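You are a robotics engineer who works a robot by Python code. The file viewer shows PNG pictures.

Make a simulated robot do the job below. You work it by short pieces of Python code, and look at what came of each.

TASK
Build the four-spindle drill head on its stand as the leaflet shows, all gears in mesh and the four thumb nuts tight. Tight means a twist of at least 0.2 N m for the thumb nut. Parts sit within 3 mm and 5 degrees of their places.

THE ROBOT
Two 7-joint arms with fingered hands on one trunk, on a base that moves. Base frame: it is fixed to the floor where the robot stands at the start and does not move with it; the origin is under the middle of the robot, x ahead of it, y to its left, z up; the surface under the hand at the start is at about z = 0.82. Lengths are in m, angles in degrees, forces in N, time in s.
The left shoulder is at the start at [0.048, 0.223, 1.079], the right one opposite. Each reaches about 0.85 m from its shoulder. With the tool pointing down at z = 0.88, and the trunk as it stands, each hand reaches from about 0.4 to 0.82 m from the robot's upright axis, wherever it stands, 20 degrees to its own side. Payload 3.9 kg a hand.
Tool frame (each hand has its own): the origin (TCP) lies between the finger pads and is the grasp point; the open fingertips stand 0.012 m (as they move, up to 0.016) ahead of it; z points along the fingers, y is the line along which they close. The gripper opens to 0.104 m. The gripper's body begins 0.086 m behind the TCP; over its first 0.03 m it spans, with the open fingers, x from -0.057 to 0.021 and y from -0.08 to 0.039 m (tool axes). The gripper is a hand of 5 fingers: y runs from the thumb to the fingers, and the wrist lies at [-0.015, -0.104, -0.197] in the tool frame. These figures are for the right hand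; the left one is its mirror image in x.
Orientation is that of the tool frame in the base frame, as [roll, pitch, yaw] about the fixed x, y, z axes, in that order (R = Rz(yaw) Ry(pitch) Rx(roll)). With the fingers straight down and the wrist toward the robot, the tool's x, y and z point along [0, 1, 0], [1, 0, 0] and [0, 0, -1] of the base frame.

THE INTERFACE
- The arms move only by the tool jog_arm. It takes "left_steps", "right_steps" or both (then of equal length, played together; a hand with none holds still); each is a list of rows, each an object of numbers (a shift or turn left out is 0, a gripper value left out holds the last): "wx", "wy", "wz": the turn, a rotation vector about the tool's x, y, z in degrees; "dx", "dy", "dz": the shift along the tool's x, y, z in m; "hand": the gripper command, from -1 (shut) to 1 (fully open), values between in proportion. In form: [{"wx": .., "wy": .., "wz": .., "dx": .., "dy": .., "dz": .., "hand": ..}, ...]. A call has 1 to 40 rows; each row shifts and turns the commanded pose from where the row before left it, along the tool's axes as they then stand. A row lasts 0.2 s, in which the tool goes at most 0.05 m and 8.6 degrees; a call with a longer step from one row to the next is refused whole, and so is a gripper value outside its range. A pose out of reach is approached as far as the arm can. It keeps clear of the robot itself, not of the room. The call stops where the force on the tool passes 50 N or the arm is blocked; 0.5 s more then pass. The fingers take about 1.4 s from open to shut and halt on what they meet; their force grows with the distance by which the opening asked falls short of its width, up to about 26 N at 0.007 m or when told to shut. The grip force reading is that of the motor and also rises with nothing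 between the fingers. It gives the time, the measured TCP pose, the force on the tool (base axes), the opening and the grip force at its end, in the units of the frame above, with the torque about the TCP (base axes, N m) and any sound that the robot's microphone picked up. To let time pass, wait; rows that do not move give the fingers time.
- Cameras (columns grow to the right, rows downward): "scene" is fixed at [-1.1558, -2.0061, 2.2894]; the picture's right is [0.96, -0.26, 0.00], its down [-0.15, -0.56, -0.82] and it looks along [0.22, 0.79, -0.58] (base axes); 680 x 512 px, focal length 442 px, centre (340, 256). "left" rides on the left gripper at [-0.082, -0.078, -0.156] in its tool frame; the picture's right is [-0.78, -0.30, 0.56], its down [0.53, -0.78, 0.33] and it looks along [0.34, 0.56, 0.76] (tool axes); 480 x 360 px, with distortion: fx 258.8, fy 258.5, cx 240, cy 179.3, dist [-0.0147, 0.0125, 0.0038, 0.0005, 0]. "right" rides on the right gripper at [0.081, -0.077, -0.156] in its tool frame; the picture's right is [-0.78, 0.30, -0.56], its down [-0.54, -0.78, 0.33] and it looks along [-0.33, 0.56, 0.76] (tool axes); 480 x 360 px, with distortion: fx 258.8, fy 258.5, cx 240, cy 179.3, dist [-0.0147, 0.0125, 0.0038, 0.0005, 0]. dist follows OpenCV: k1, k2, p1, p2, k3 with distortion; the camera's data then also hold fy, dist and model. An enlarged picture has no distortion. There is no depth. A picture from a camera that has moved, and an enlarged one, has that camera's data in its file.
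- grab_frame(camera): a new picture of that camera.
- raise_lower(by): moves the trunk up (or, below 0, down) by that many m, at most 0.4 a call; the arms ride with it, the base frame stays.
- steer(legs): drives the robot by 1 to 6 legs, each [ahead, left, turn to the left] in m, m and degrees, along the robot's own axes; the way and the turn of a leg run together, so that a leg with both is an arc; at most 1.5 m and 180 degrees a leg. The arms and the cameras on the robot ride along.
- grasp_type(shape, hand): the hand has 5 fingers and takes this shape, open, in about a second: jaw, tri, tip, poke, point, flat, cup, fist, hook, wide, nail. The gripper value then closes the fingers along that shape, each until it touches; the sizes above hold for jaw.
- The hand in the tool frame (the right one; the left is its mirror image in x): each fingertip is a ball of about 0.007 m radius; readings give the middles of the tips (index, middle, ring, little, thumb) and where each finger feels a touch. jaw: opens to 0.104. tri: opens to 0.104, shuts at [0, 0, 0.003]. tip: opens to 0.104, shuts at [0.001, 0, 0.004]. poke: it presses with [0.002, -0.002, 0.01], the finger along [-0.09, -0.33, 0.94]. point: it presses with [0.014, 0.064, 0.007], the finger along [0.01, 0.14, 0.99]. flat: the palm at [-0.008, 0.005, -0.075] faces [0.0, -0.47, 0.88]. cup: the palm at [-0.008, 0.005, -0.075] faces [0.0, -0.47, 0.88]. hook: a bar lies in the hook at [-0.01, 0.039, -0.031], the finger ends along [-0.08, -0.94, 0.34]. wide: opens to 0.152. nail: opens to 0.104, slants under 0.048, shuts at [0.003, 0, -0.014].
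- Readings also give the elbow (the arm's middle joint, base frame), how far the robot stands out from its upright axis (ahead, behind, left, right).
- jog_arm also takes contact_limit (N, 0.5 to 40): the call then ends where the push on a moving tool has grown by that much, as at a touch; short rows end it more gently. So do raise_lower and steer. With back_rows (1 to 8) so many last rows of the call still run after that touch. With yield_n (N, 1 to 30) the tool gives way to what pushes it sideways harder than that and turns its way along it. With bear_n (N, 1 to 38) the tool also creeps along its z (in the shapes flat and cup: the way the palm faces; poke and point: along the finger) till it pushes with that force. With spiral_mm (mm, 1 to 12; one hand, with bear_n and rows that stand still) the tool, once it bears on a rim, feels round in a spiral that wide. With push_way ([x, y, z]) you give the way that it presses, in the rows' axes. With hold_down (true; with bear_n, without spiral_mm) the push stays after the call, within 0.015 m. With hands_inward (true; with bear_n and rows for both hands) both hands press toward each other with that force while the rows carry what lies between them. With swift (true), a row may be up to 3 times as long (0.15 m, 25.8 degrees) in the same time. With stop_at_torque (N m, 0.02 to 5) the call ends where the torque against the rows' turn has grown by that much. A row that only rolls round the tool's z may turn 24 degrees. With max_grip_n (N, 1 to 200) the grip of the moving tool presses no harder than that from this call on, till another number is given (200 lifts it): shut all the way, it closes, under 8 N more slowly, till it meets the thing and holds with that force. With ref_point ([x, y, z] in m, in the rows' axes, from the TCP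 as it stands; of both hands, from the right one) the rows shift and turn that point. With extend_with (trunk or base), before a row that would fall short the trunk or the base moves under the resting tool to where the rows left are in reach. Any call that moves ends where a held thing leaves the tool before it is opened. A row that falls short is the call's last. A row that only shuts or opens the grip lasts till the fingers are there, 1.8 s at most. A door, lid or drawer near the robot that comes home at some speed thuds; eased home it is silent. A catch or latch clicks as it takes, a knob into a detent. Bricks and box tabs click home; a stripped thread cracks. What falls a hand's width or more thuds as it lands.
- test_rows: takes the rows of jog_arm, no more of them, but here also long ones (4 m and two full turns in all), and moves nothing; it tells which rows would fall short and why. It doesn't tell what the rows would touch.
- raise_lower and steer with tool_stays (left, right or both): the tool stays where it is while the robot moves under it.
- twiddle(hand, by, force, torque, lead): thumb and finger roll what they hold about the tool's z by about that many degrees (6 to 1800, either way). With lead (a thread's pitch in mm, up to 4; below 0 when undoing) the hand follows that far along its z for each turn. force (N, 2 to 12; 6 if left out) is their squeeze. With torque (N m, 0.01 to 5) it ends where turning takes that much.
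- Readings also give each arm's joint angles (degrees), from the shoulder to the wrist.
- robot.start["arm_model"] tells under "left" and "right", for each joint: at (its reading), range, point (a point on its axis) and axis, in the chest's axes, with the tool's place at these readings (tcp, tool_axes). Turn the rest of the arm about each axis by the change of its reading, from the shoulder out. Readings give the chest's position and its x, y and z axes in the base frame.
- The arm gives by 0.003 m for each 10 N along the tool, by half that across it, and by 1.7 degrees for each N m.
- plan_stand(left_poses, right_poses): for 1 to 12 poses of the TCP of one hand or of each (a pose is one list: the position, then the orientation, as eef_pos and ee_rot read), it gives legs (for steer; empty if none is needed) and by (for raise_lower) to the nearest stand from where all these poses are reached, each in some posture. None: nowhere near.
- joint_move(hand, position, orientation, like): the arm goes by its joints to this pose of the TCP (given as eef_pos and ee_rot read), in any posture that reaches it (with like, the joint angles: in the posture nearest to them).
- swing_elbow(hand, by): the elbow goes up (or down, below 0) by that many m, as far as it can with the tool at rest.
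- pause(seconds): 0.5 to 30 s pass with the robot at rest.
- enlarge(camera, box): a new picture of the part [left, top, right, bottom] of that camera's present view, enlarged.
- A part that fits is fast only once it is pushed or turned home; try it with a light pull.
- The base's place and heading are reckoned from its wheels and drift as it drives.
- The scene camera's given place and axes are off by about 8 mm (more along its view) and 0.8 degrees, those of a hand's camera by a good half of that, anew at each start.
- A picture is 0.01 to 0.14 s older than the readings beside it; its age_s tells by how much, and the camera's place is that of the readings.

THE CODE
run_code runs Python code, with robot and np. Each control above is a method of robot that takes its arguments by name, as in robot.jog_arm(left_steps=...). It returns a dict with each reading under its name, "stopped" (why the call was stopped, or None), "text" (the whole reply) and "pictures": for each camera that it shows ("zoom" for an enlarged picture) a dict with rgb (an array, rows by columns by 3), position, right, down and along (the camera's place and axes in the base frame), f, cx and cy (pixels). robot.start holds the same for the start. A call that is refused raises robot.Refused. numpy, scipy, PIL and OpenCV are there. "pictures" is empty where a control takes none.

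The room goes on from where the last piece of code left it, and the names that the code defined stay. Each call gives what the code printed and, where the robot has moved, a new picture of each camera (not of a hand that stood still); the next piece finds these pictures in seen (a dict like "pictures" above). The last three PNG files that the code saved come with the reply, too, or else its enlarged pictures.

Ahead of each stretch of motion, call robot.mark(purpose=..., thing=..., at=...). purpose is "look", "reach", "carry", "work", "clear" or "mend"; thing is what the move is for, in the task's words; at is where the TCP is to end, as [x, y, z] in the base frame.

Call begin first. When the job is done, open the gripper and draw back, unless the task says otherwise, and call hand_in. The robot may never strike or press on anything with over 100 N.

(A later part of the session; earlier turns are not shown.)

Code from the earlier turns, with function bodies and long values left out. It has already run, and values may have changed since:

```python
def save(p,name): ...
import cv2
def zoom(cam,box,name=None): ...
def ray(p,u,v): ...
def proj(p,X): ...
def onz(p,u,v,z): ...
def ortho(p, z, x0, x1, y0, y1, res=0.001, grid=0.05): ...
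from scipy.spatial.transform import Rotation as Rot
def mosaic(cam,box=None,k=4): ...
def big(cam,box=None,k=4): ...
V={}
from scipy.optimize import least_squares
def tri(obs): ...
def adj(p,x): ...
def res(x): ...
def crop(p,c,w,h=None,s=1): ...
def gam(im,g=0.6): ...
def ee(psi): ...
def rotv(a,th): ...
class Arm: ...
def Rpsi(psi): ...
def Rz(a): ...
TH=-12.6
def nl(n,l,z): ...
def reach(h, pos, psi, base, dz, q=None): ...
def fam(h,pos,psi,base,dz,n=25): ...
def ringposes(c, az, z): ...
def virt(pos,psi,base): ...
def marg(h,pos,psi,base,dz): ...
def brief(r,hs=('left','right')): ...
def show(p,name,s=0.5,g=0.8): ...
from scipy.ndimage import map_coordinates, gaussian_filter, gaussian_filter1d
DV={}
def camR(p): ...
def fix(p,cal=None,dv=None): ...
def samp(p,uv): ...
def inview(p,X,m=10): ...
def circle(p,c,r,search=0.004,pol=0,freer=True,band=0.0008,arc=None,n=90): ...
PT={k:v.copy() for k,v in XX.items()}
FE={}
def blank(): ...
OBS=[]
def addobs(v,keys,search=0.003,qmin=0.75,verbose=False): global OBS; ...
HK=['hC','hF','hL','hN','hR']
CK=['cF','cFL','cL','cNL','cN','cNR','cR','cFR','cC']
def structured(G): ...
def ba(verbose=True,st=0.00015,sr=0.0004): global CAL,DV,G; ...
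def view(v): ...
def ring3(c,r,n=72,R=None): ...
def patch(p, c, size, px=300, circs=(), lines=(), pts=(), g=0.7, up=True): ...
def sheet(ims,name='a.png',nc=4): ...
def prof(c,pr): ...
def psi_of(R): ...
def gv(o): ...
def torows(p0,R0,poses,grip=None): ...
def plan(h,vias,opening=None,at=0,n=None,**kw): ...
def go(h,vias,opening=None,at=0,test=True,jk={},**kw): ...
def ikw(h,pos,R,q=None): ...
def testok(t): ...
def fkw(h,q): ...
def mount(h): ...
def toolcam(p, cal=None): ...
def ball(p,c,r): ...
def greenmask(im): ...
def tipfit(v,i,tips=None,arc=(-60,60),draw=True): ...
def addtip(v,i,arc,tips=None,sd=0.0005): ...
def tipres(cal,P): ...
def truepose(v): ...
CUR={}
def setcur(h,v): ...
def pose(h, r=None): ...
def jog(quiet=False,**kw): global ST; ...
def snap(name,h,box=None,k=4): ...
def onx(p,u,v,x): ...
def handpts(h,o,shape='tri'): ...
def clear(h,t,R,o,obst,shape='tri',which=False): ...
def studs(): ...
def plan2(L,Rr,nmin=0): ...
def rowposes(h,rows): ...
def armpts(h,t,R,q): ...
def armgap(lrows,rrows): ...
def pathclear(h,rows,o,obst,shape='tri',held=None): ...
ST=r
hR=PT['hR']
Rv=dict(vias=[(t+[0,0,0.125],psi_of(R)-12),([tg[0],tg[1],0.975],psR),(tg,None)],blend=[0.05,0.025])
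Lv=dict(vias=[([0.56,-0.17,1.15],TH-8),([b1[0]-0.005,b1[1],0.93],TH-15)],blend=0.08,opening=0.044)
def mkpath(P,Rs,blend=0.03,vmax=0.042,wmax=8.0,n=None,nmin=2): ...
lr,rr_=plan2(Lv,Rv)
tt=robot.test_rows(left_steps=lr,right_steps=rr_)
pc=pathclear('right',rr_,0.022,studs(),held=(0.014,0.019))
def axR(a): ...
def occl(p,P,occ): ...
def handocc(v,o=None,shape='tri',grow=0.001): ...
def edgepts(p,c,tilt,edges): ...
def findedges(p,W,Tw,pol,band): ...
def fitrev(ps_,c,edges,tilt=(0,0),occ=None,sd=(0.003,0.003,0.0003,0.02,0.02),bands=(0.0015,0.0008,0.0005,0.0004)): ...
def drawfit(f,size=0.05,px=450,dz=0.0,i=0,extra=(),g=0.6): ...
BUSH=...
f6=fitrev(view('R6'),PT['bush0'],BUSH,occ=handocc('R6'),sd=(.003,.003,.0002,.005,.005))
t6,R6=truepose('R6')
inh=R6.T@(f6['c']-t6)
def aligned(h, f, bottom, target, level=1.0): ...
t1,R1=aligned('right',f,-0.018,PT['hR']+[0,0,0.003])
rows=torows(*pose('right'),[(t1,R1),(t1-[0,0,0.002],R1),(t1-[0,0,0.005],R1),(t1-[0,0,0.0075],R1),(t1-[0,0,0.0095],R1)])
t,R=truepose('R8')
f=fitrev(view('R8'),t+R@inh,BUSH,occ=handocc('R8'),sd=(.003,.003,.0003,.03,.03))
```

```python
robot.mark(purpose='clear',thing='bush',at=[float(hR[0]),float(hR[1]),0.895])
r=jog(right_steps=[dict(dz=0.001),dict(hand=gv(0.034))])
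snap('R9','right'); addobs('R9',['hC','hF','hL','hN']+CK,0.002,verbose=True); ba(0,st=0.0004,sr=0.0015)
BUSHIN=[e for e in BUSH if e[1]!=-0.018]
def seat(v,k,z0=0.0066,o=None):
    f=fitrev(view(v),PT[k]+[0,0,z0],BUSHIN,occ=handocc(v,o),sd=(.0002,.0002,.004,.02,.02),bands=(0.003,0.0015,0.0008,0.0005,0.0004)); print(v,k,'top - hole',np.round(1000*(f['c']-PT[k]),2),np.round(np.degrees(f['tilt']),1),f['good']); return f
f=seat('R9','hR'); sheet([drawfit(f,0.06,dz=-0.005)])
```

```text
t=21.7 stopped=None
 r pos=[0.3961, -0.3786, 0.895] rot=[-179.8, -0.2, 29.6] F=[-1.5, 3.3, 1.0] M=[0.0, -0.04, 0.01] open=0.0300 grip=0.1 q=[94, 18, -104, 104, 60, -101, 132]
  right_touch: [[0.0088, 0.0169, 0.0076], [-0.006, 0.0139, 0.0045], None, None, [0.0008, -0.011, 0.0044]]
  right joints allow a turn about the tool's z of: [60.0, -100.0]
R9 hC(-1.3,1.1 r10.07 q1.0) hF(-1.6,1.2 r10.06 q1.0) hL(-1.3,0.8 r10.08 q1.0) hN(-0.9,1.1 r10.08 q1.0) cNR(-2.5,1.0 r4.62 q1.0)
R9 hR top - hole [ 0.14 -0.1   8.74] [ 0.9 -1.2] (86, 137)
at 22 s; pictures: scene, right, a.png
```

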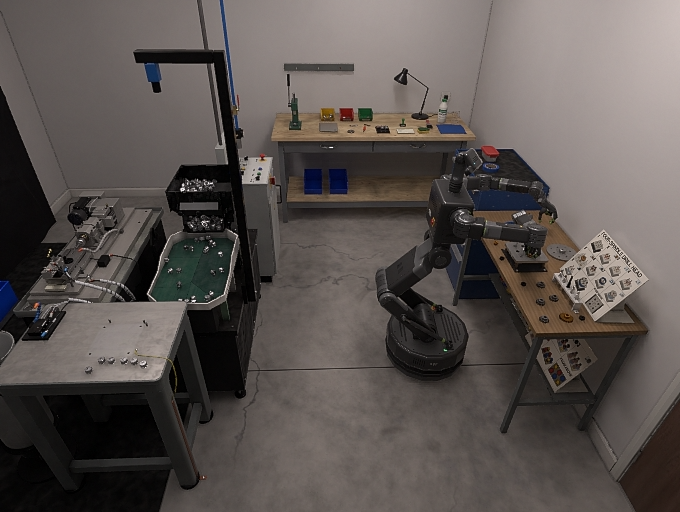

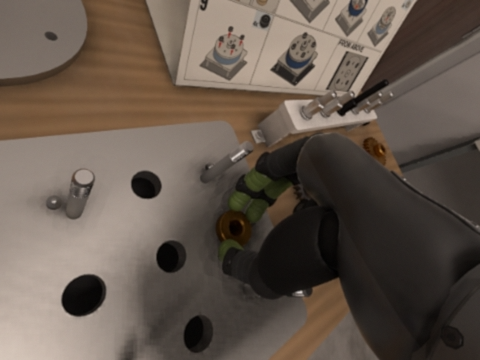

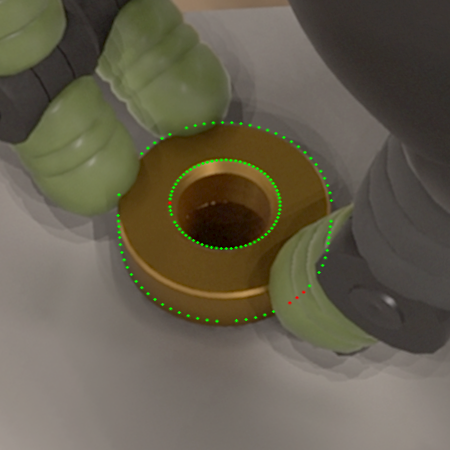

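```python
print(r['right_fingertips']); t,R=truepose('R9'); print(t,Rot.from_matrix(R).as_euler('xyz',degrees=True),R.T@np.array(r['right_force']),R.T@(f['c']-t))
ims=[]
for v in('R8','R9'):
    p=toolcam(V[v]); ims.append(patch(p,[0,0,-0.01],0.13,650,up=[0,0,-1.],circs=[ball(p,V[v]['tips'][i],r_) for i,r_ in((0,0.0065),(1,0.0065),(4,0.0085))],g=0.55))
sheet(ims)
snap('S9','scene',[480,215,593,300],6); save(patch(view('S9'),PT['hR']+[0,0,0.02],0.16,600,g=0.6),'b.png')
```

```text
[[0.0078, 0.02, 0.0032], [-0.0093, 0.0195, 0.0022], [-0.0251, -0.0078, -0.0585], [-0.0357, -0.0067, -0.0647], [0.0011, -0.0177, 0.0019]]
[ 0.3965 -0.3773  0.8951] [-179.8785   -0.0969   29.5461] [ 0.3241 -3.6127 -0.9918] [-0.0001  0.0027  0.0029]
at 22 s; pictures: a.png, b.png
```

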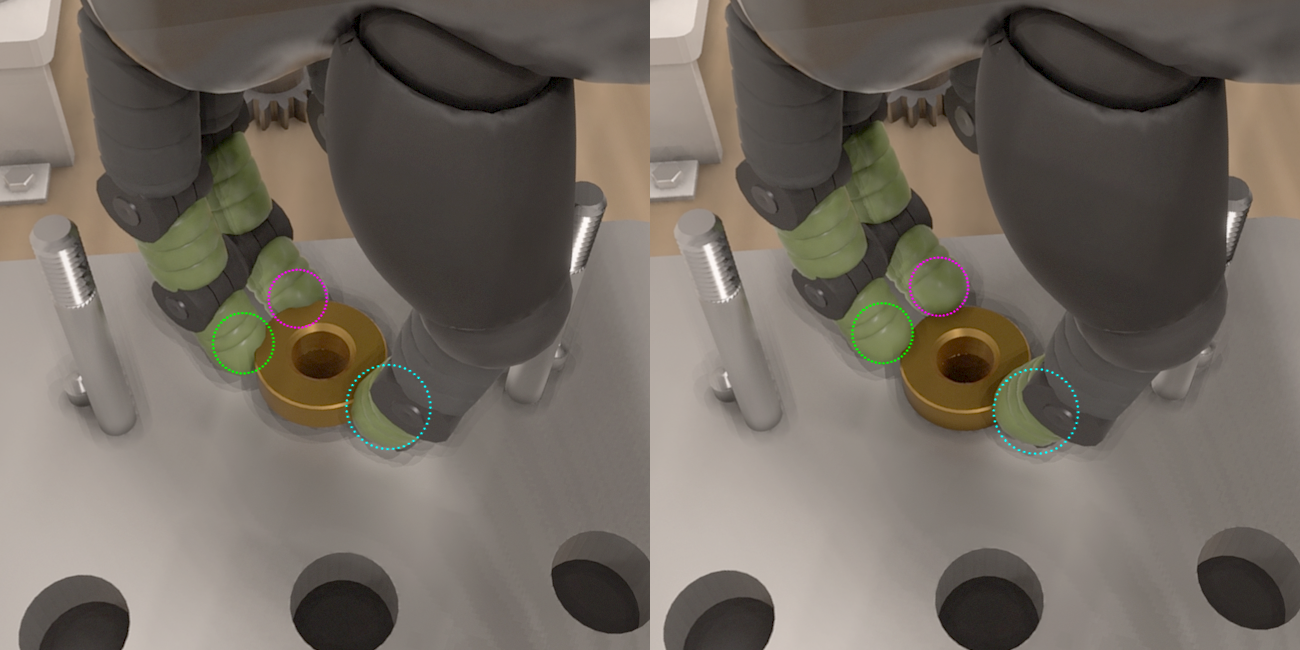

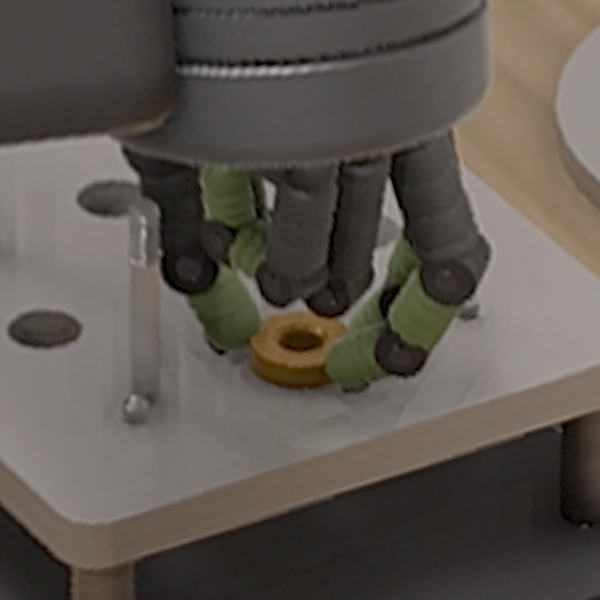

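```python
ba(0,st=0.0004,sr=0.0015)
for k,uv in dict(sp0=dict(R0=(973,923),S0=(585,418),R7=(1315,413)),sp1=dict(R0=(1031,979),S0=(608,450),R7=(1390,411)),sp2=dict(R2=(712.5,462.5),S0=(642,458),R7=(1522,366)),sp3=dict(R2=(774.5,536.5),S0=(657,515),R7=(1499,410)),sp4=dict(R2=(840.5,586.5),S0=(684,550),R7=(1543,406))).items():
    PT[k],e=tri([(view(c),u) for c,u in uv.items()]); print(k,PT[k],e)
setcur('right','R9'); setcur('left','L7')
t,R=pose('right'); s2=PT['sp2']
Rv=dict(vias=[([t[0],t[1],0.99],None),([s2[0],s2[1],1.0],TH)],blend=0.035,opening=0.038)
b1=PT['bush1']; Rl=Rpsi(TH-15); g=b1+[0,0,0.0008]-Rl@[0,0.001,0]
Lv=dict(vias=[(g+[0,0,0.04],TH-15),(g,None)],opening=0.040)
lr,rr_=plan2(Lv,Rv); pre=[dict(dz=-0.002,hand=gv(0.038)),dict(dz=-0.003)]
CUR['right']=((t+[0,0,0.005],R),); lr,rr_=plan2(Lv,Rv); setcur('right','R9')
rr_=pre+rr_; lr=plan('left',n=len(rr_),**Lv)
tt=robot.test_rows(left_steps=lr,right_steps=rr_); pc=pathclear('right',rr_,0.038,studs()+[('sp',PT['sp%d'%i],0.005) for i in range(5)]); print(len(lr),testok(tt),armgap(lr,rr_),pc)
assert testok(tt) and pc.min()>=8
robot.mark(purpose='reach',thing='bush',at=list(map(float,g)))
r=jog(left_steps=lr,right_steps=rr_)
snap('L10','left'); snap('R10','right'); snap('S10','scene',[480,215,593,300],6)
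show(V['L10'],'a.png'); show(V['R10'],'b.png'); save(V['S10'],'c.png')
```

```text
sp0 [ 0.4524 -0.568   0.92  ] [0.0002 0.0003 0.0003]
sp1 [ 0.4422 -0.6111  0.92  ] [0.0001 0.0006 0.0005]
sp2 [ 0.4323 -0.6538  0.9453] [0.0005 0.0002 0.0006]
sp3 [ 0.4231 -0.6974  0.9198] [0.0021 0.0014 0.0013]
sp4 [ 0.4137 -0.74    0.9188] [0.0011 0.0009 0.0008]
14 True [ 88  87  86  87  98 130 163 199 237 278 320 336 336 336] [14 14 14 14 15 24 48 73 71 66 55 46 46 48]
t=25.7 stopped=None
 l pos=[0.6611, -0.1416, 0.8399] rot=[-179.8, 0.2, 62.5] F=[-0.3, -0.3, -0.7] M=[-0.01, 0.0, -0.02] open=0.0404 grip=0.1 q=[70, 33, -70, 64, 58, -53, 21]
 r pos=[0.4306, -0.6556, 1.0007] rot=[179.7, -0.3, 76.8] F=[0.4, -0.5, 0.0] M=[0.04, 0.02, -0.01] open=0.0379 grip=0.1 q=[108, 60, -105, 92, 77, -56, 36]
  left joints allow a turn about the tool's z of: [50.0, -90.0]
  right joints allow a turn about the tool's z of: [140.0, -100.0]
at 26 s; pictures: scene, right, left, a.png, b.png, c.png
```

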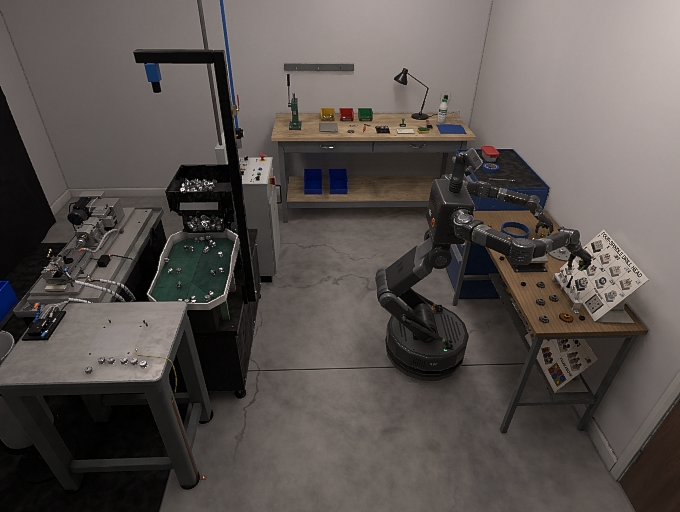

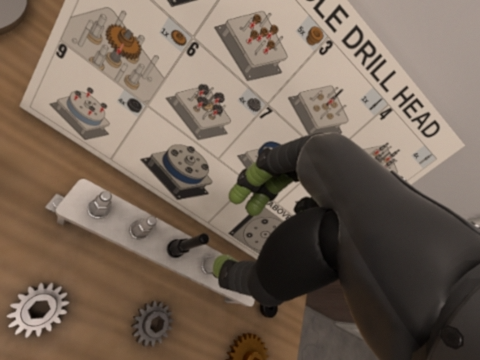

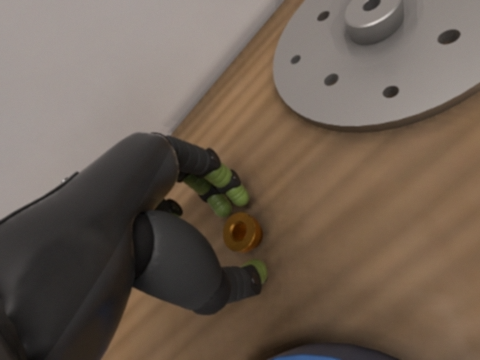

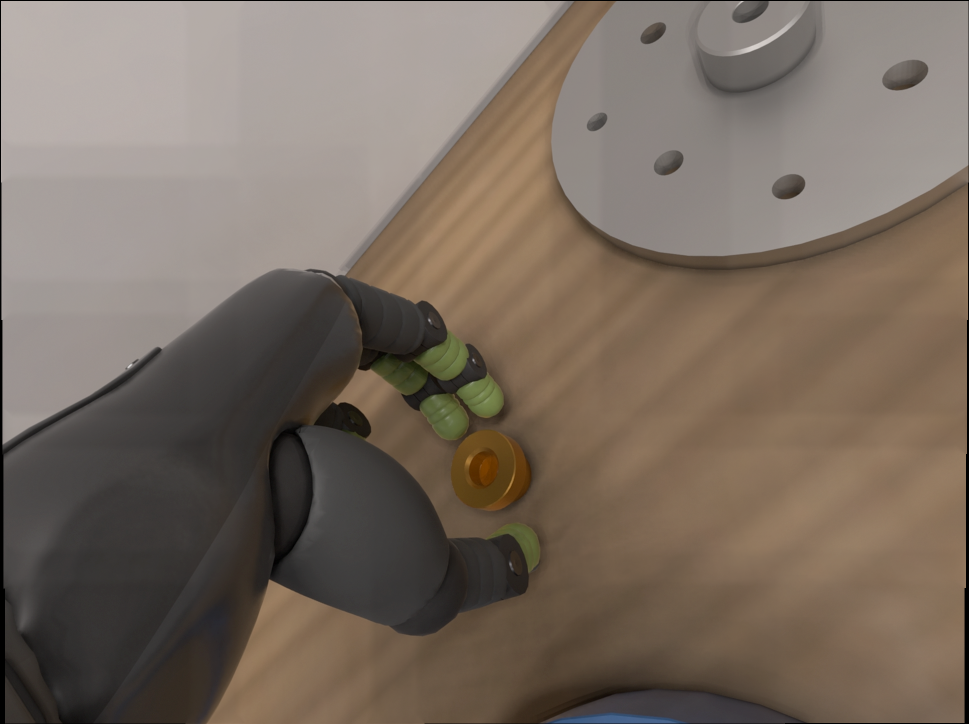

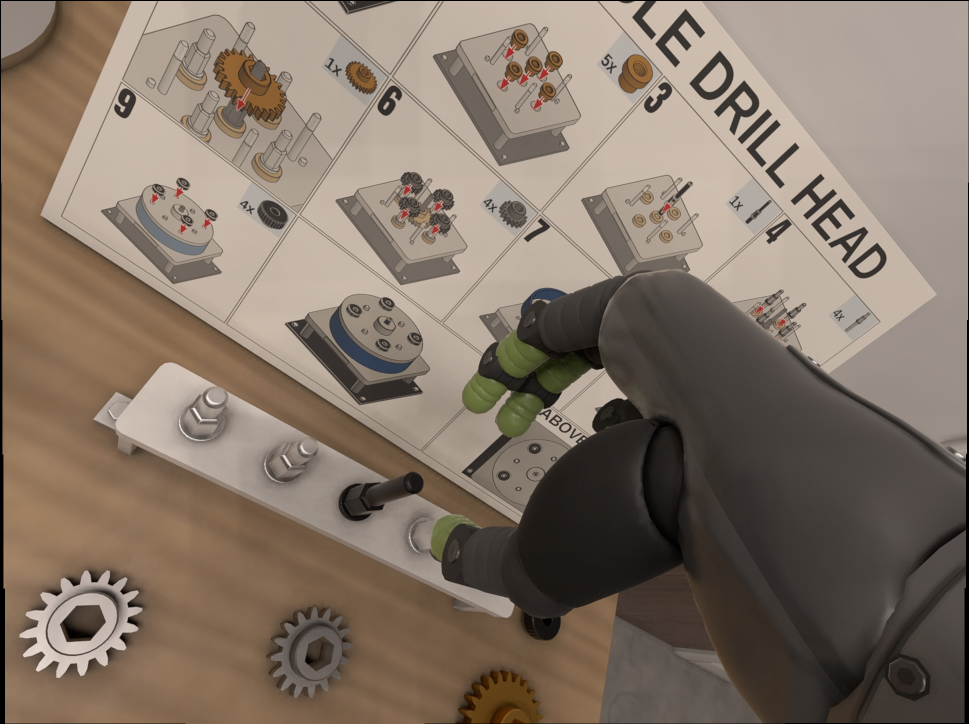

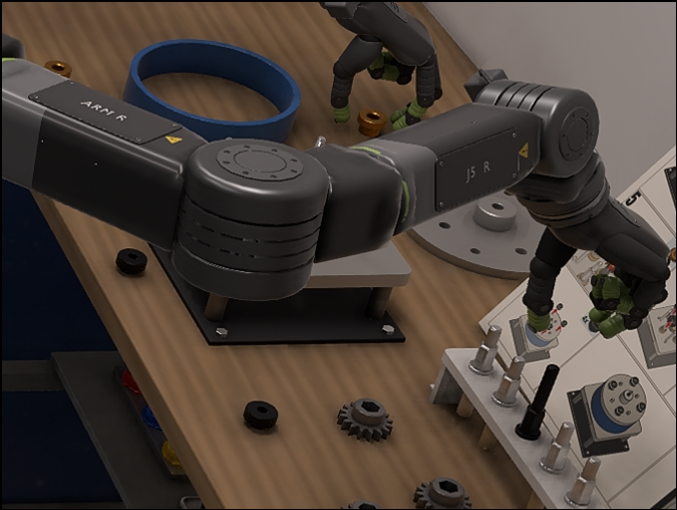

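```python
addobs('L10',CK+['bush1'],0.002,verbose=True); addtip('L10',0,(-70,70)); addtip('L10',1,(-100,40)); ba(1,st=0.0004,sr=0.0015)
def intool(v,X): t,R=truepose(v); return R.T@(np.array(X)-t)
f=fitrev(view('L10'),PT['bush1'],BUSH,occ=handocc('L10'),sd=(.003,.003,.0002,.005,.005)); d=intool('L10',f['c']); print(f['good'],d,V['L10']['tips'][[0,1,4]])
e=d-[0,0.0012,0.0003]
r=jog(left_steps=[dict(dx=float(e[0]),dy=float(e[1]),dz=float(e[2]),hand=gv(0.034)),dict(hand=-1)],max_grip_n=10)
snap('L11','left'); addobs('L11',CK,0.002); ba(0,st=0.0004,sr=0.0015)
f=fitrev(view('L11'),PT['bush1'],BUSH,occ=handocc('L11'),sd=(.003,.003,.0002,.01,.01)); inh=intool('L11',f['c']); print(f['good'],inh,np.degrees(f['tilt']))
sheet([drawfit(f,dz=-0.006)])
```

```text
L10 cF(-0.3,-0.3 r5.39 q1.0) cFL(-0.2,-0.5 r4.62 q1.0) cL(-0.1,-0.6 r5.42 q1.0) cNL(-0.0,-0.6 r4.62 q1.0) cN(0.0,-0.5 r5.43 q1.0) bush1(-0.3,-0.9 r13.95 q0.9)
cost 48.9 n 187
right [ 0.25 -1.52 -0.01 -2.09  0.53 -5.9 ] sd [0.28 0.29 0.41 0.95 0.77 0.89]
left [-0.52 -2.9   5.86  2.01  7.22  4.41] sd [0.26 0.25 0.45 0.87 0.88 1.04]
ep [ 1.09 -4.83 -2.63] stand [ 0.4087 -0.3308  0.8834] -12.69 sd [0.27 0.24 0.44 1.03] cover [ 0.6697 -0.3234  0.8295] -6.66 dims [50.   62.22 17.62 58.  ]
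L0:0.07 L1:0.11 L10:0.09 L2:0.08 L3:0.08 L4:0.08 L7:0.08 R0:0.06 R1:0.07 R2:0.08 R3:0.08 R4:0.11 R5:0.07 R6:0.07 R7:0.06 R8:0.08 R9:0.09 S0:0.09
(80, 132) [0.0006 0.0018 0.0004] [[-0.0088  0.0264  0.0042]
 [ 0.009   0.0272  0.0039]
 [-0.0009 -0.028   0.0028]]
t=27.7 stopped=None
 l pos=[0.6626, -0.1421, 0.8403] rot=[-179.8, 0.2, 62.5] F=[-0.5, 0.4, -0.3] M=[0.02, 0.04, 0.01] open=0.0225 grip=10.7 q=[70, 33, -70, 64, 58, -52, 20]
  left_touch: [[-0.0059, 0.0121, 0.0047], [0.0074, 0.012, 0.0037], None, None, [0.0008, -0.013, 0.0011]]
  left joints allow a turn about the tool's z of: [50.0, -90.0]
(74, 121) [0.0013 0.0005 0.    ] [ 0.2786 -0.2442]
at 28 s; pictures: scene, left, a.png
```

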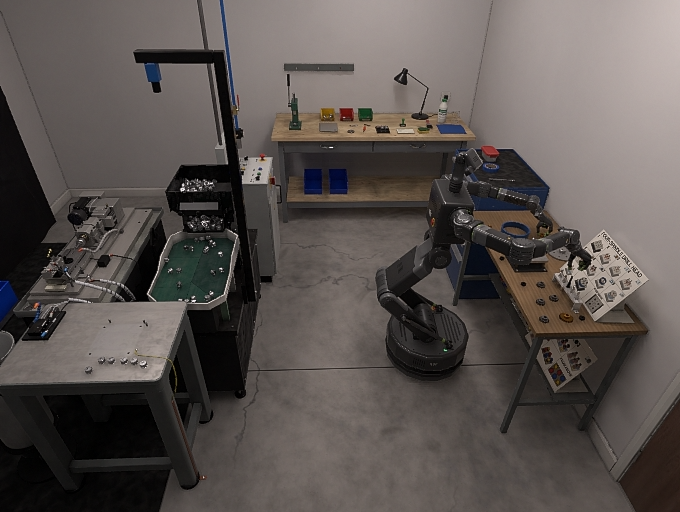

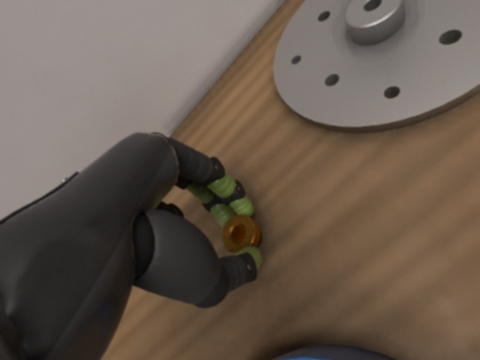

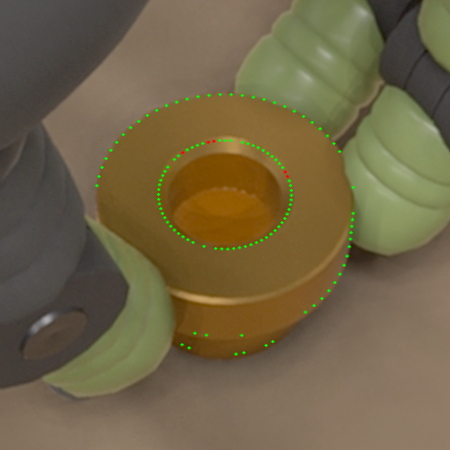

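```python
BUSH=[(0.014,-0.0004,(-85,85)),(0.014,-0.0069,(100,260)),(0.0072,0,(0,355)),(0.0097,-0.018,(145,215)),('side',0.014,-0.001,-0.006)]
BUSHIN=[e for e in BUSH if e[1]!=-0.018]
NV=[12]
def nv(h):
    NV[0]+=1; return h[0].upper()+str(NV[0])
FIX=set(HK+CK)   # features that still stand where they were measured
def look(h,keys=None,search=0.002,verbose=False):
    v=nv(h); snap(v,h); t,R=truepose(v) if False else (None,None)
    p=view(v); ks=[k for k in (FIX if keys is None else keys) if inview(p,PT[k])]
    oc=handocc(v,grow=0.004); ks=[k for k in ks if not occl(p,ring3(PT[k],FE[k][0]*0.7,8),oc).any()]
    addobs(v,ks,search,verbose=verbose); locate(v); setcur(h,v); return v
def locate(v,st=0.0004,sr=0.0015):
    ob=[o for o in OBS if o[0]==v]
    if not ob: DV[v]=np.zeros(6); print(v,'no landmarks'); return
    lite={k:V[v][k] for k in V[v] if k not in('rgb','flt')}; X=np.array([PT[o[1]] for o in ob]); U=np.array([o[2] for o in ob]); S=np.array([o[3] for o in ob])[:,None]
    so=least_squares(lambda x:np.r_[((proj(fix(lite,dv=x),X)-U)/S).ravel(),x[:3]/st,x[3:]/sr],np.zeros(6),x_scale=0.001,loss='soft_l1',f_scale=2); DV[v]=so.x
    print(v,'landmarks',[o[1] for o in ob],'rms px %.2f'%np.sqrt(((proj(view(v),X)-U)**2).mean()),'dv',np.round(so.x*1000,1))
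def carry(h,target,psi,inh,obst,held,o,zsafe=0.975,extra=(),minc=8,blend=(0.05,0.025),run=True,thing='bush',**kw):
    t,R=pose(h); tg=np.array(target)-Rpsi(psi)@inh; d=(psi-psi_of(R)+180)%360-180
    vias=[([t[0],t[1],zsafe],psi_of(R)+np.clip(0.2*d,-20,20))]+list(extra)+[([tg[0],tg[1],zsafe],psi),(tg,None)]
    bl=[blend[0]]+[0.05]*len(extra)+[blend[1]]
    rows=plan(h,vias,blend=bl,**kw); tt=robot.test_rows(**{h+'_steps':rows}); pc=pathclear(h,rows,o,obst,held=held); ag=armgap(rows,None) if h=='left' else armgap(None,rows)
    print(len(rows),testok(tt) or tt['text'],'arm gap',ag.min(),'clear',pc)
    assert testok(tt) and pc.min()>=minc and ag.min()>15
    if run:
        robot.mark(purpose='carry',thing=thing,at=list(map(float,tg))); return jog(**{h+'_steps':rows})
def heldbush(v,k):
    t,R=truepose(v); f=fitrev(view(v),t+R@inh,BUSH,occ=handocc(v),sd=(.003,.003,.0003,.02,.02)); print(v,'tilt',np.round(np.degrees(f['tilt']),1),f['good'],'in hand',R.T@(f['c']-t),'was',inh)
    f['ax']=-R[:,2]; print('bottom - hole',f['c']-0.018*f['ax']-PT[k]); return f
FIX-={'hR'}
setcur('left','L11')
r=carry('left',PT['hF']+[0,0,0.018+0.005],TH-42,inh,studs(),(0.014,0.019),0.022)
v=look('left',FIX-{'hF'}); f=heldbush(v,'hF'); f2=seat(v,'hR',0.007)
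sheet([drawfit(f,dz=-0.01,extra=[(PT['hF'],0.01)]*2),drawfit(f2,dz=-0.005),cv2.resize(V[v]['rgb'],(600,450),interpolation=cv2.INTER_AREA)])
```

```text
15 True arm gap 181 clear [215 216 217 223 217 181 143 105  69  35  18  16  14  14  14]
t=31.1 stopped=None
 l pos=[0.4575, -0.3441, 0.9056] rot=[-179.8, 0.0, 35.5] F=[0.5, 0.4, 0.0] M=[0.02, 0.03, -0.04] open=0.0224 grip=10.5 q=[74, 21, -76, 94, 54, -66, 32]
  left_touch: [[-0.0065, 0.012, 0.0035], [0.0084, 0.0129, 0.0046], None, None, [0.0008, -0.0125, 0.0031]]
  left joints allow a turn about the tool's z of: [110.0, -140.0]
L13 landmarks ['hN', 'hC'] rms px 0.20 dv [ 1.2  0.7 -0.9  1.4 -1.1  0.2]
L13 tilt [ 0.  -0.2] (75, 126) in hand [ 0.0014  0.0004 -0.0001] was [0.0013 0.0005 0.    ]
bottom - hole [ 0.0015 -0.0017  0.004 ]
L13 hR top - hole [-0.01 -0.13  8.69] [-0.3 -0.4] (106, 147)
at 31 s; pictures: scene, left, a.png
```

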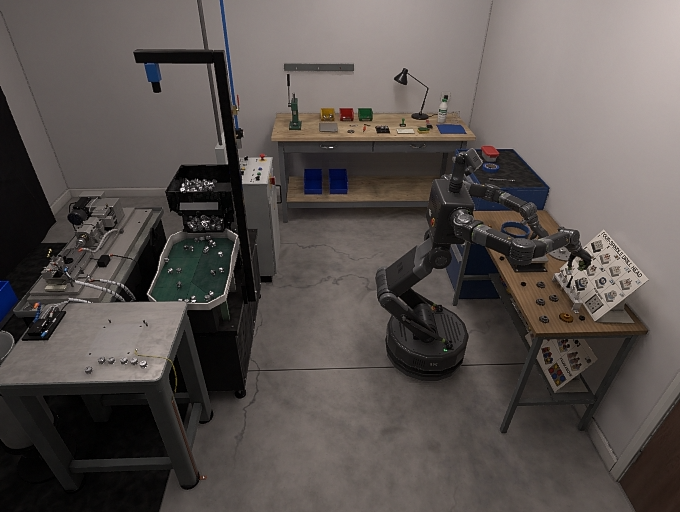

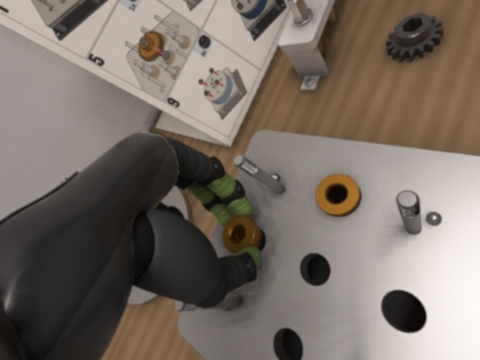

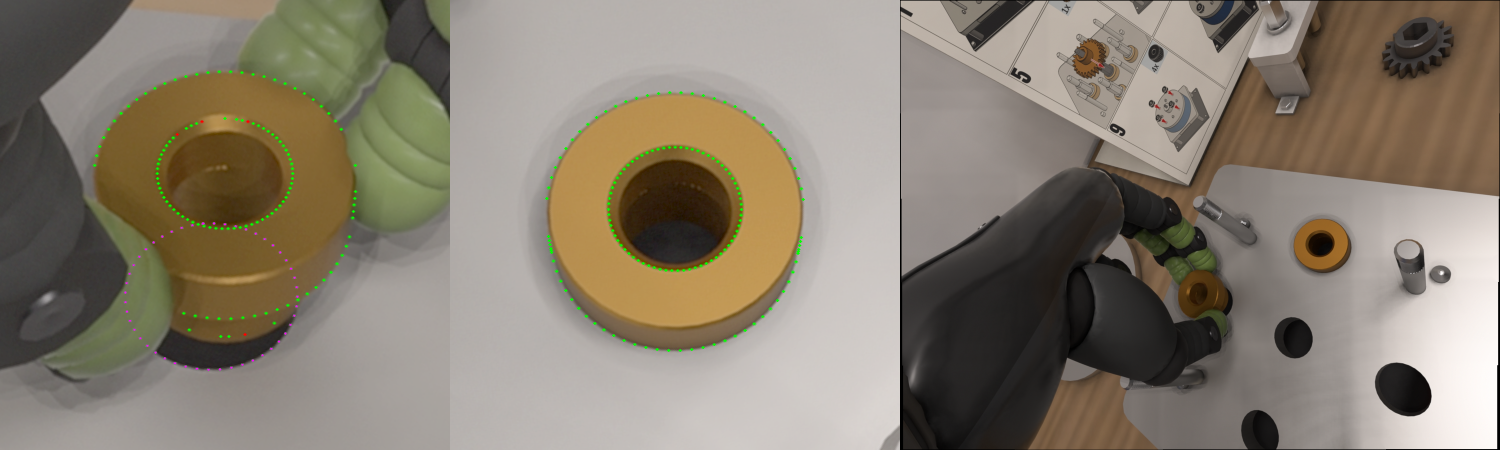

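```python
def insertbush(h,f,k):
    t1,R1=aligned(h,f,-0.018,PT[k]+[0,0,0.002]); zend=PT[k][2]+0.0132
    zs=np.linspace(t1[2],zend,4)
    rows=torows(*pose(h),[(np.r_[t1[:2],z],R1) for z in zs])
    return jog(**{h+'_steps':rows},contact_limit=6)
r=insertbush('left',f,'hF')
assert r['stopped'] is None
r=jog(left_steps=[dict(hand=gv(0.036)),dict(dz=-0.004),dict(dz=-0.006)])
v=look('left',FIX-{'hF'}); f2=seat(v,'hF',0.008); seat(v,'hR',0.008)
sheet([drawfit(f2,0.07,dz=-0.005)])
```

```text
t=32.5 stopped=None
 l pos=[0.4542, -0.3423, 0.8983] rot=[-179.9, 0.0, 35.5] F=[1.4, -1.7, 0.3] M=[0.0, -0.03, 0.01] open=0.0224 grip=10.0 q=[73, 22, -76, 94, 53, -66, 33]
  left_touch: [[-0.0059, 0.0123, 0.0038], [0.0079, 0.0136, 0.0043], None, None, [0.0005, -0.0131, 0.0022]]
  left joints allow a turn about the tool's z of: [110.0, -150.0]
t=34.4 stopped=None
 l pos=[0.4532, -0.3413, 0.9084] rot=[-179.8, 0.0, 35.5] F=[0.4, 0.4, 0.2] M=[0.01, 0.0, 0.0] open=0.0346 grip=0.2 q=[74, 22, -75, 95, 54, -67, 33]
  left joints allow a turn about the tool's z of: [110.0, -150.0]
L14 landmarks ['hN', 'hC', 'hL'] rms px 0.06 dv [ 0.1 -0.2  0.4 -0.1 -0.6 -0.3]
L14 hF top - hole [-0.13  0.13  7.22] [-0.  -0.5] (94, 132)
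L14 hR top - hole [ 0.01 -0.09  8.55] [-0.3 -0.4] (110, 147)
at 34 s; pictures: scene, left, a.png
```

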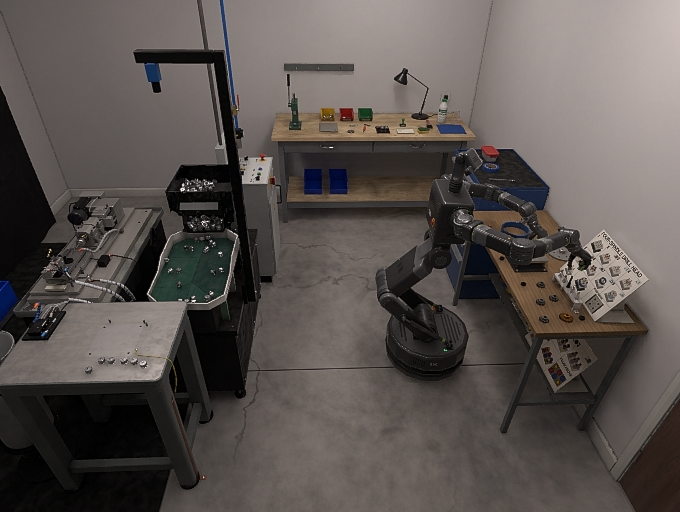

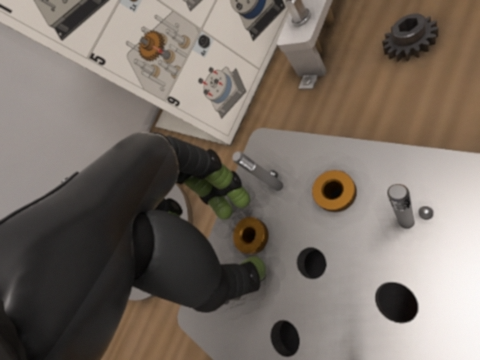

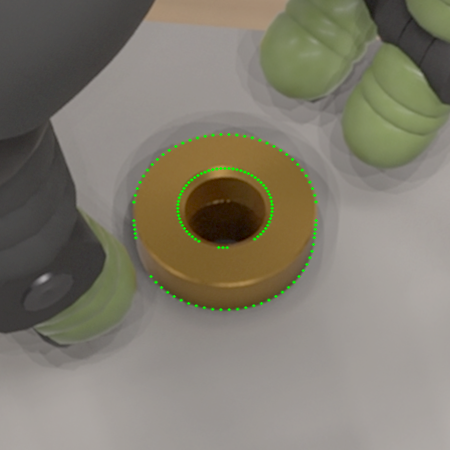

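```python
for k in HK: print(k,' '.join('%4d'%(1000*clear('left',PT[k]+[0,0,0.0175],Rpsi(TH+a),0.002,studs())) for a in np.arange(-135,91,15)))
print('  ',' '.join('%4d'%a for a in np.arange(-135,91,15)))
def pressbush(h,k,F=12,pre=None):
    t,R=pose(h); tg=PT[k]+[0,0,0.0087+0.0125]-R@[0,0.0005,0]
    rows=torows(t,R,[(tg,R)]); rows[0]['hand']=gv(0.003)
    robot.mark(purpose='work',thing='bush',at=list(map(float,PT[k]+[0,0,0.0185])))
    if pre is None: jog(quiet=True,**{h+'_steps':rows+[dict(hand=gv(0.003))]})
    return jog(**{h+'_steps':[dict()]*4},bear_n=F)
r=pressbush('left','hF'); print(r['text'].split('left_shape')[0][-300:])
v=look('left',FIX-{'hF'}); print(truepose(v)[0]-PT['hF'],r['left_fingertips']); f2=seat(v,'hF',0.007)
sheet([drawfit(f2,0.07,dz=-0.005)])
```

```text
hC   10    7    9   14   15   10   10    7    9   14   15   10   10    7    9   14
hF    0   -3   -3   -3   -3    3   11    9    0   -3   -3   -4   -2    0   -3   -3
hL    4    0   -3   -3   -4   -2    0   -3   -3   -3   -3    3   11    9    0   -3
hN   -2    0   -3   -3   -3   -3    4    0   -3   -3   -4   -2    0   -3   -3   -3
hR   11    9    0   -3   -3   -4   -2    0   -3   -3   -3   -3    4    0   -3   -3
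   -135 -120 -105  -90  -75  -60  -45  -30  -15    0   15   30   45   60   75   90
t=36.8 stopped=None
 l pos=[0.4566, -0.3435, 0.9034] rot=[179.8, 0.0, 35.4] F=[-0.9, -0.3, 11.0] M=[0.01, 0.02, 0.01] open=0.0061 grip=2.5 q=[73, 22, -75, 94, 54, -66, 32]
  left_mean force: [-0.14, 1.06, 9.58]
  left_touch: [[-0.0051, 0.0105, 0.0124], [0.0114, 0.0052, 0.0119], None, None, [-0.0032, -0.0133, 0.0121]]
  right_mean force: [-0.2, 0.09, 0.14]
  left joints allow a turn about the tool's z of: [110.0, -140.0]
clock: 36.8
left_eef_pos: [0.4566, -0.3435, 0.9034]
left_ee_rot: [179.8, 0.0, 35.4]
left_force: [-0.9, -0.3, 11.0]
left_mean force: [-0.14, 1.06, 9.58]
left_moment: [0.01, 0.02, 0.01]
left_opening: 0.0061
left_gripper_force: 2.5

L15 landmarks ['hN', 'hC', 'hL'] rms px 0.05 dv [ 1.   0.  -0.1 -0.  -1.5 -0.4]
[ 0.0004 -0.001   0.0197] [[-0.0087, 0.0076, 0.0043], [0.0087, 0.0082, 0.0043], [0.0247, -0.0068, -0.0556], [0.0359, -0.0092, -0.0622], [-0.0004, -0.0099, 0.002]]
L15 hF top - hole [-0.02  0.02  6.99] [ 0.2 -0.1] (49, 62)
at 37 s; pictures: scene, left, a.png
```

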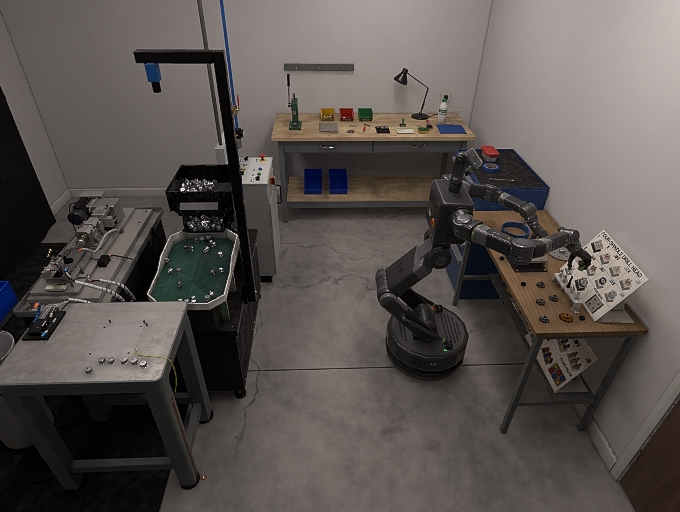

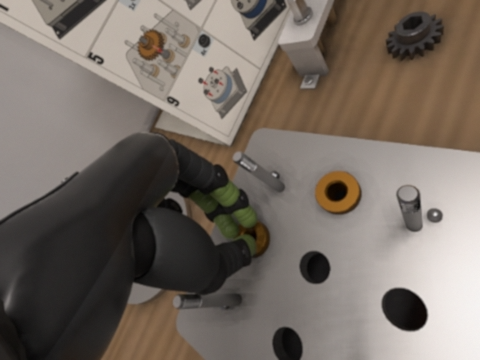

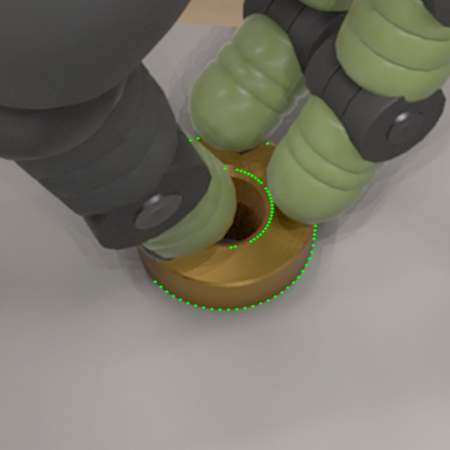

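```python
FIX-={'hF'}
for k in('hF','hR'):
    PT['b'+k[1]]=PT[k]+[0,0,0.007]
ba(0,st=0.0004,sr=0.0015)
# ring
L0=view('L0'); pts=[onz(L0,*u,0.857) for u in((1145,1020),(1360,815),(1580,1030),(1375,1255))]; print(np.mean(pts,0))
RING=[(0.0875,0,(-100,100)),(0.0805,0,(0,355)),(0.0875,-0.035,(120,240))]
c=np.mean(pts,0)
for z in(0.855,0.857,0.859):
    out=[]
    for v in('L0','R0','S5','S10'):
        p=view(v); c[2]=z; a=circle(p,c,0.0805,0.004,0,arc=(-170,170),band=0.0015); b_=circle(p,a[0],0.0875,0.0,0,arc=(-80,80),band=0.002); out.append('%s %s r%.1f q%.1f R%.1f'%(v,np.round(a[0][:2],4),a[1]*1000,a[2],b_[1]*1000))
    print(z,out)
c[2]=0.857
sheet([patch(view(v),c-[0,0,0.015],0.21,500,circs=[(c,0.0875),(c,0.0805),(c-[0,0,0.035],0.0875)]) for v in('L0','S10','R0')])
```

```text
[ 0.5179 -0.0714  0.857 ]
0.855 ['L0 [ 0.5195 -0.0685] r80.5 q0.3 R84.2', 'R0 [ 0.5202 -0.0677] r80.4 q0.3 R84.3', 'S5 [ 0.5207 -0.0659] r80.2 q0.3 R86.2', 'S10 [ 0.5213 -0.0667] r80.2 q0.5 R83.9']
0.857 ['L0 [ 0.5227 -0.07  ] r80.2 q0.4 R83.9', 'R0 [ 0.5174 -0.0665] r81.0 q0.2 R83.8', 'S5 [ 0.5183 -0.0684] r80.1 q0.3 R86.6', 'S10 [ 0.5186 -0.0692] r79.9 q0.5 R83.6']
0.859 ['L0 [ 0.5192 -0.0699] r80.0 q0.3 R83.4', 'R0 [ 0.5166 -0.0682] r80.4 q0.3 R83.4', 'S5 [ 0.5227 -0.0715] r80.2 q0.5 R92.7', 'S10 [ 0.5166 -0.072 ] r79.9 q0.5 R83.6']
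at 37 s; pictures: a.png
```

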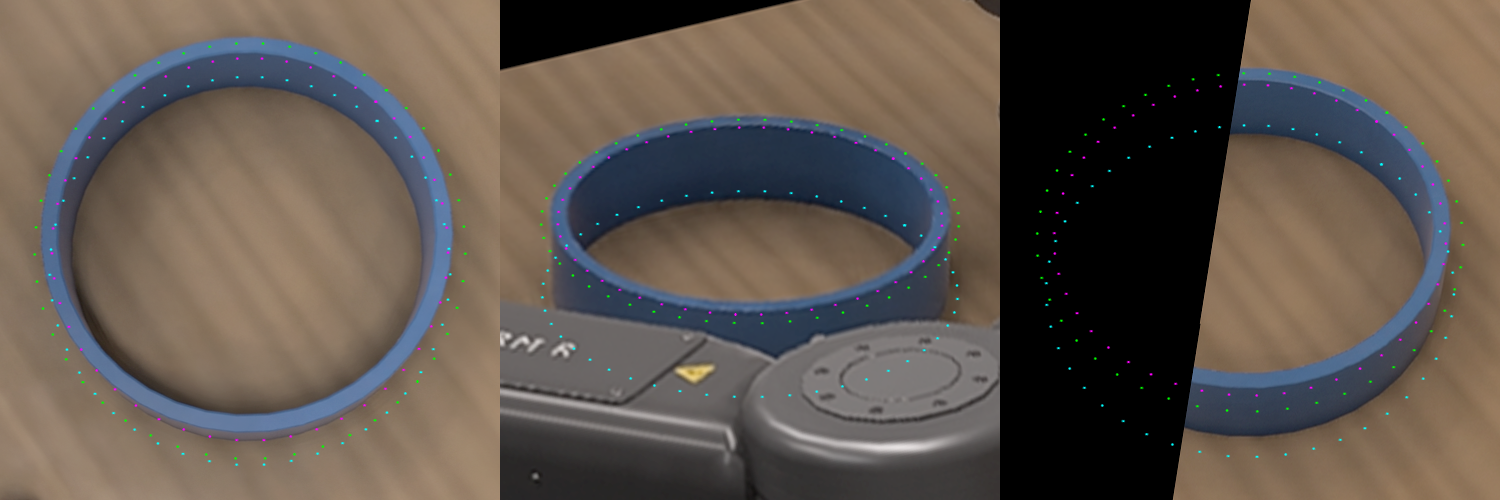

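```python
RING=[(0.084,0,(-100,100)),(0.078,0,(0,355)),(0.084,0,(120,240))]
fr=fitrev([view(v) for v in('L0','R0','S5','S10')],[0.521,-0.068,0.861],RING,sd=(.005,.005,.005,.001,.001),bands=(0.003,0.002,0.001,0.0008)); print(fr['c'],fr['good'])
PT['ring']=fr['c']; ZB=0.8213
LOOSE={'bushA':0.014,'bushB':0.014,'bushC':0.014,'nut0':0.0135,'nut1':0.0135,'nut2':0.0135,'nut3':0.0135,'g0':0.0225,'g1':0.0225,'g2':0.0225,'g3':0.0225,'G':0.033}
PLACED=[('bR',PT['bR'],0.014),('bF',PT['bF'],0.014)]
def world(skip=()):
    o=studs()+[(k,PT[k],r_) for k,r_ in LOOSE.items() if k not in skip]+[x for x in PLACED if x[0] not in skip]
    if 'ring' not in skip: o+=[('ring',p_,0.0035) for p_ in ring3(PT['ring'],0.081,80)]
    if 'plate' not in skip:
        e=np.linspace(-0.08,0.08,17); o+=[('plate',PT['hC']+Rz(TH)@[a,b_,0],0.0105) for a in e for b_ in(-0.08,0.08)]+[('plate',PT['hC']+Rz(TH)@[b_,a,0],0.0105) for a in e for b_ in(-0.08,0.08)]
    return o
def clear(h,t,R,o,obst,shape='tri',which=False):
    P,Rr=handpts(h,o,shape); W=t+P@R.T; C=np.array([x[1] for x in obst]); rad=np.array([x[2] for x in obst])
    dh=np.linalg.norm(W[:,None,:2]-C[None,:,:2],axis=2)-rad; dv=W[:,None,2]-C[None,:,2]
    d=np.where((dh>0)&(dv>0),np.hypot(dh,dv),np.maximum(dh,dv))-Rr[:,None]; i,j=np.unravel_index(d.argmin(),d.shape)
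    return (round(d[i,j],4),obst[j][0],np.round(P[i],3)) if which else d[i,j]
def scan(h,pos,o,obst,PS=np.arange(-105,106,15),shape='tri'):
    print('psi',' '.join('%4d'%a for a in PS)); print('clr',' '.join('%4d'%(1000*clear(h,pos,Rpsi(TH+a),o,obst,shape)) for a in PS))
    print('mrg',' '.join('%4d'%(lambda s_:s_[2] if s_[1]<.002 else -1)(ikw(h,pos,Rpsi(TH+a))) for a in PS))
for k in('bushA','bushB','bushC'): print(k); scan('left',PT[k],0.042,world([k]))
print('hL'); scan('left',PT['hL']+[0,0,0.0132],0.036,studs(),np.arange(30,61,5)); print('hN'); scan('left',PT['hN']+[0,0,0.0132],0.036,studs(),np.arange(-60,-29,5))
blank()
```

```text
[ 0.5222 -0.066   0.8569] (270, 342)
bushA
psi -105  -90  -75  -60  -45  -30  -15    0   15   30   45   60   75   90  105
clr    5    3    6   12   19   21   21   21   21   14    7    2    2    5   11
mrg   39   39   33   27   22   17   12    9    8    8   10    8    5    5   -1
bushB
psi -105  -90  -75  -60  -45  -30  -15    0   15   30   45   60   75   90  105
clr    6    1    0    2    9   16   24   25   26   21   13    6    2    2    3
mrg   35   30   24   19   14   10    7    6    6    9    7    5    4   -1   -1
bushC
psi -105  -90  -75  -60  -45  -30  -15    0   15   30   45   60   75   90  105
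clr   22   22   23   23   24   31   40   42   42   34   27   24   24   24   20
mrg   32   26   20   15   11    8    7    7    9    8    7    5   -1   -1   -1
hL
psi   30   35   40   45   50   55   60
clr    1    4    7   11   14   11    8
mrg   19   18   18   17   16   16   15
hN
psi  -60  -55  -50  -45  -40  -35  -30
clr   -5   -2    0    4    4    0   -2
mrg   33   32   30   30   29   28   28
at 37 s; pictures: a.png
```

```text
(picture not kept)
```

```python
def reachto(h,pos,psi,o,obst,zsafe=0.968,at=0.3,o0=None,minc=5,thing='bush',extra=(),blend=(0.03,0.05),zapp=None,**kw):
    t,R=pose(h); d=(psi-psi_of(R)+180)%360-180; pos=np.array(pos)
    vias=[([t[0],t[1],max(zsafe,t[2]+0.002)],None)]+list(extra)+[([pos[0],pos[1],zapp or zsafe],psi),(pos,None)]
    rows=plan(h,vias,opening=o,at=at,blend=[blend[0]]+[0.05]*len(extra)+[blend[1]],**kw); tt=robot.test_rows(**{h+'_steps':rows})
    k=int(at*len(rows)); o0=ST[h+'_opening'] if o0 is None else o0
    pc=np.r_[pathclear(h,rows,o0,obst)[:k],pathclear(h,rows,o,obst)[k:]]; ag=armgap(rows,None) if h=='left' else armgap(None,rows)
    print(len(rows),testok(tt) or tt['text'],'arm gap',ag.min(),'clear',pc)
    assert testok(tt) and pc.min()>=minc and ag.min()>15
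    robot.mark(purpose='reach',thing=thing,at=list(map(float,pos))); return jog(**{h+'_steps':rows})
def findbush(v,k):
    c=circle(view(v),PT[k],0.0138,0.005,0,arc=(-100,100))[0]
    f=fitrev(view(v),c,BUSH,occ=handocc(v),sd=(.003,.003,.0002,.005,.005)); d=intool(v,f['c']); print(k,f['c'],f['good'],'in tool',d); return f,d
ZBU=PT['bush1'][2]
for k in('bushA','bushB','bushC'): PT[k][2]=ZBU
setcur('left','L15')
ps=TH-36
r=reachto('left',PT['bushA']+[0,0,0.0005]-Rpsi(ps)@[0,0.001,0],ps,0.042,world(['bushA','bF']))
v=look('left'); f,d=findbush(v,'bushA')
sheet([drawfit(f,0.07,dz=-0.006),cv2.resize(V[v]['rgb'],(600,450),interpolation=cv2.INTER_AREA)])
```

```text
16 True arm gap 187 clear [ 12  14  17  16  17  27  61  90 101 101 101  82  50  31  24  22]
t=37.7 stopped=stopped in row 3 (left hand): the held thing left the tool; the commanded pose is now the measured one
 l pos=[0.457, -0.3418, 0.9076] rot=[179.9, 0.0, 35.4] F=[0.1, -0.5, 0.1] M=[0.0, 0.01, -0.02] open=0.0038 grip=0.0 q=[73, 22, -75, 94, 54, -66, 32]
  left joints allow a turn about the tool's z of: [110.0, -150.0]
  stopped in row 3 (left hand): the held thing left the tool; the commanded pose is now the measured one
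L16 landmarks ['hN', 'hC', 'hL'] rms px 0.05 dv [ 1.1  0.3  0.1  0.7 -1.9  0.7]
bushA [0.3986 0.0233 0.8388] (0, 0) in tool [ 0.1628 -0.3315  0.0671]
at 38 s; pictures: scene, left, a.png
```

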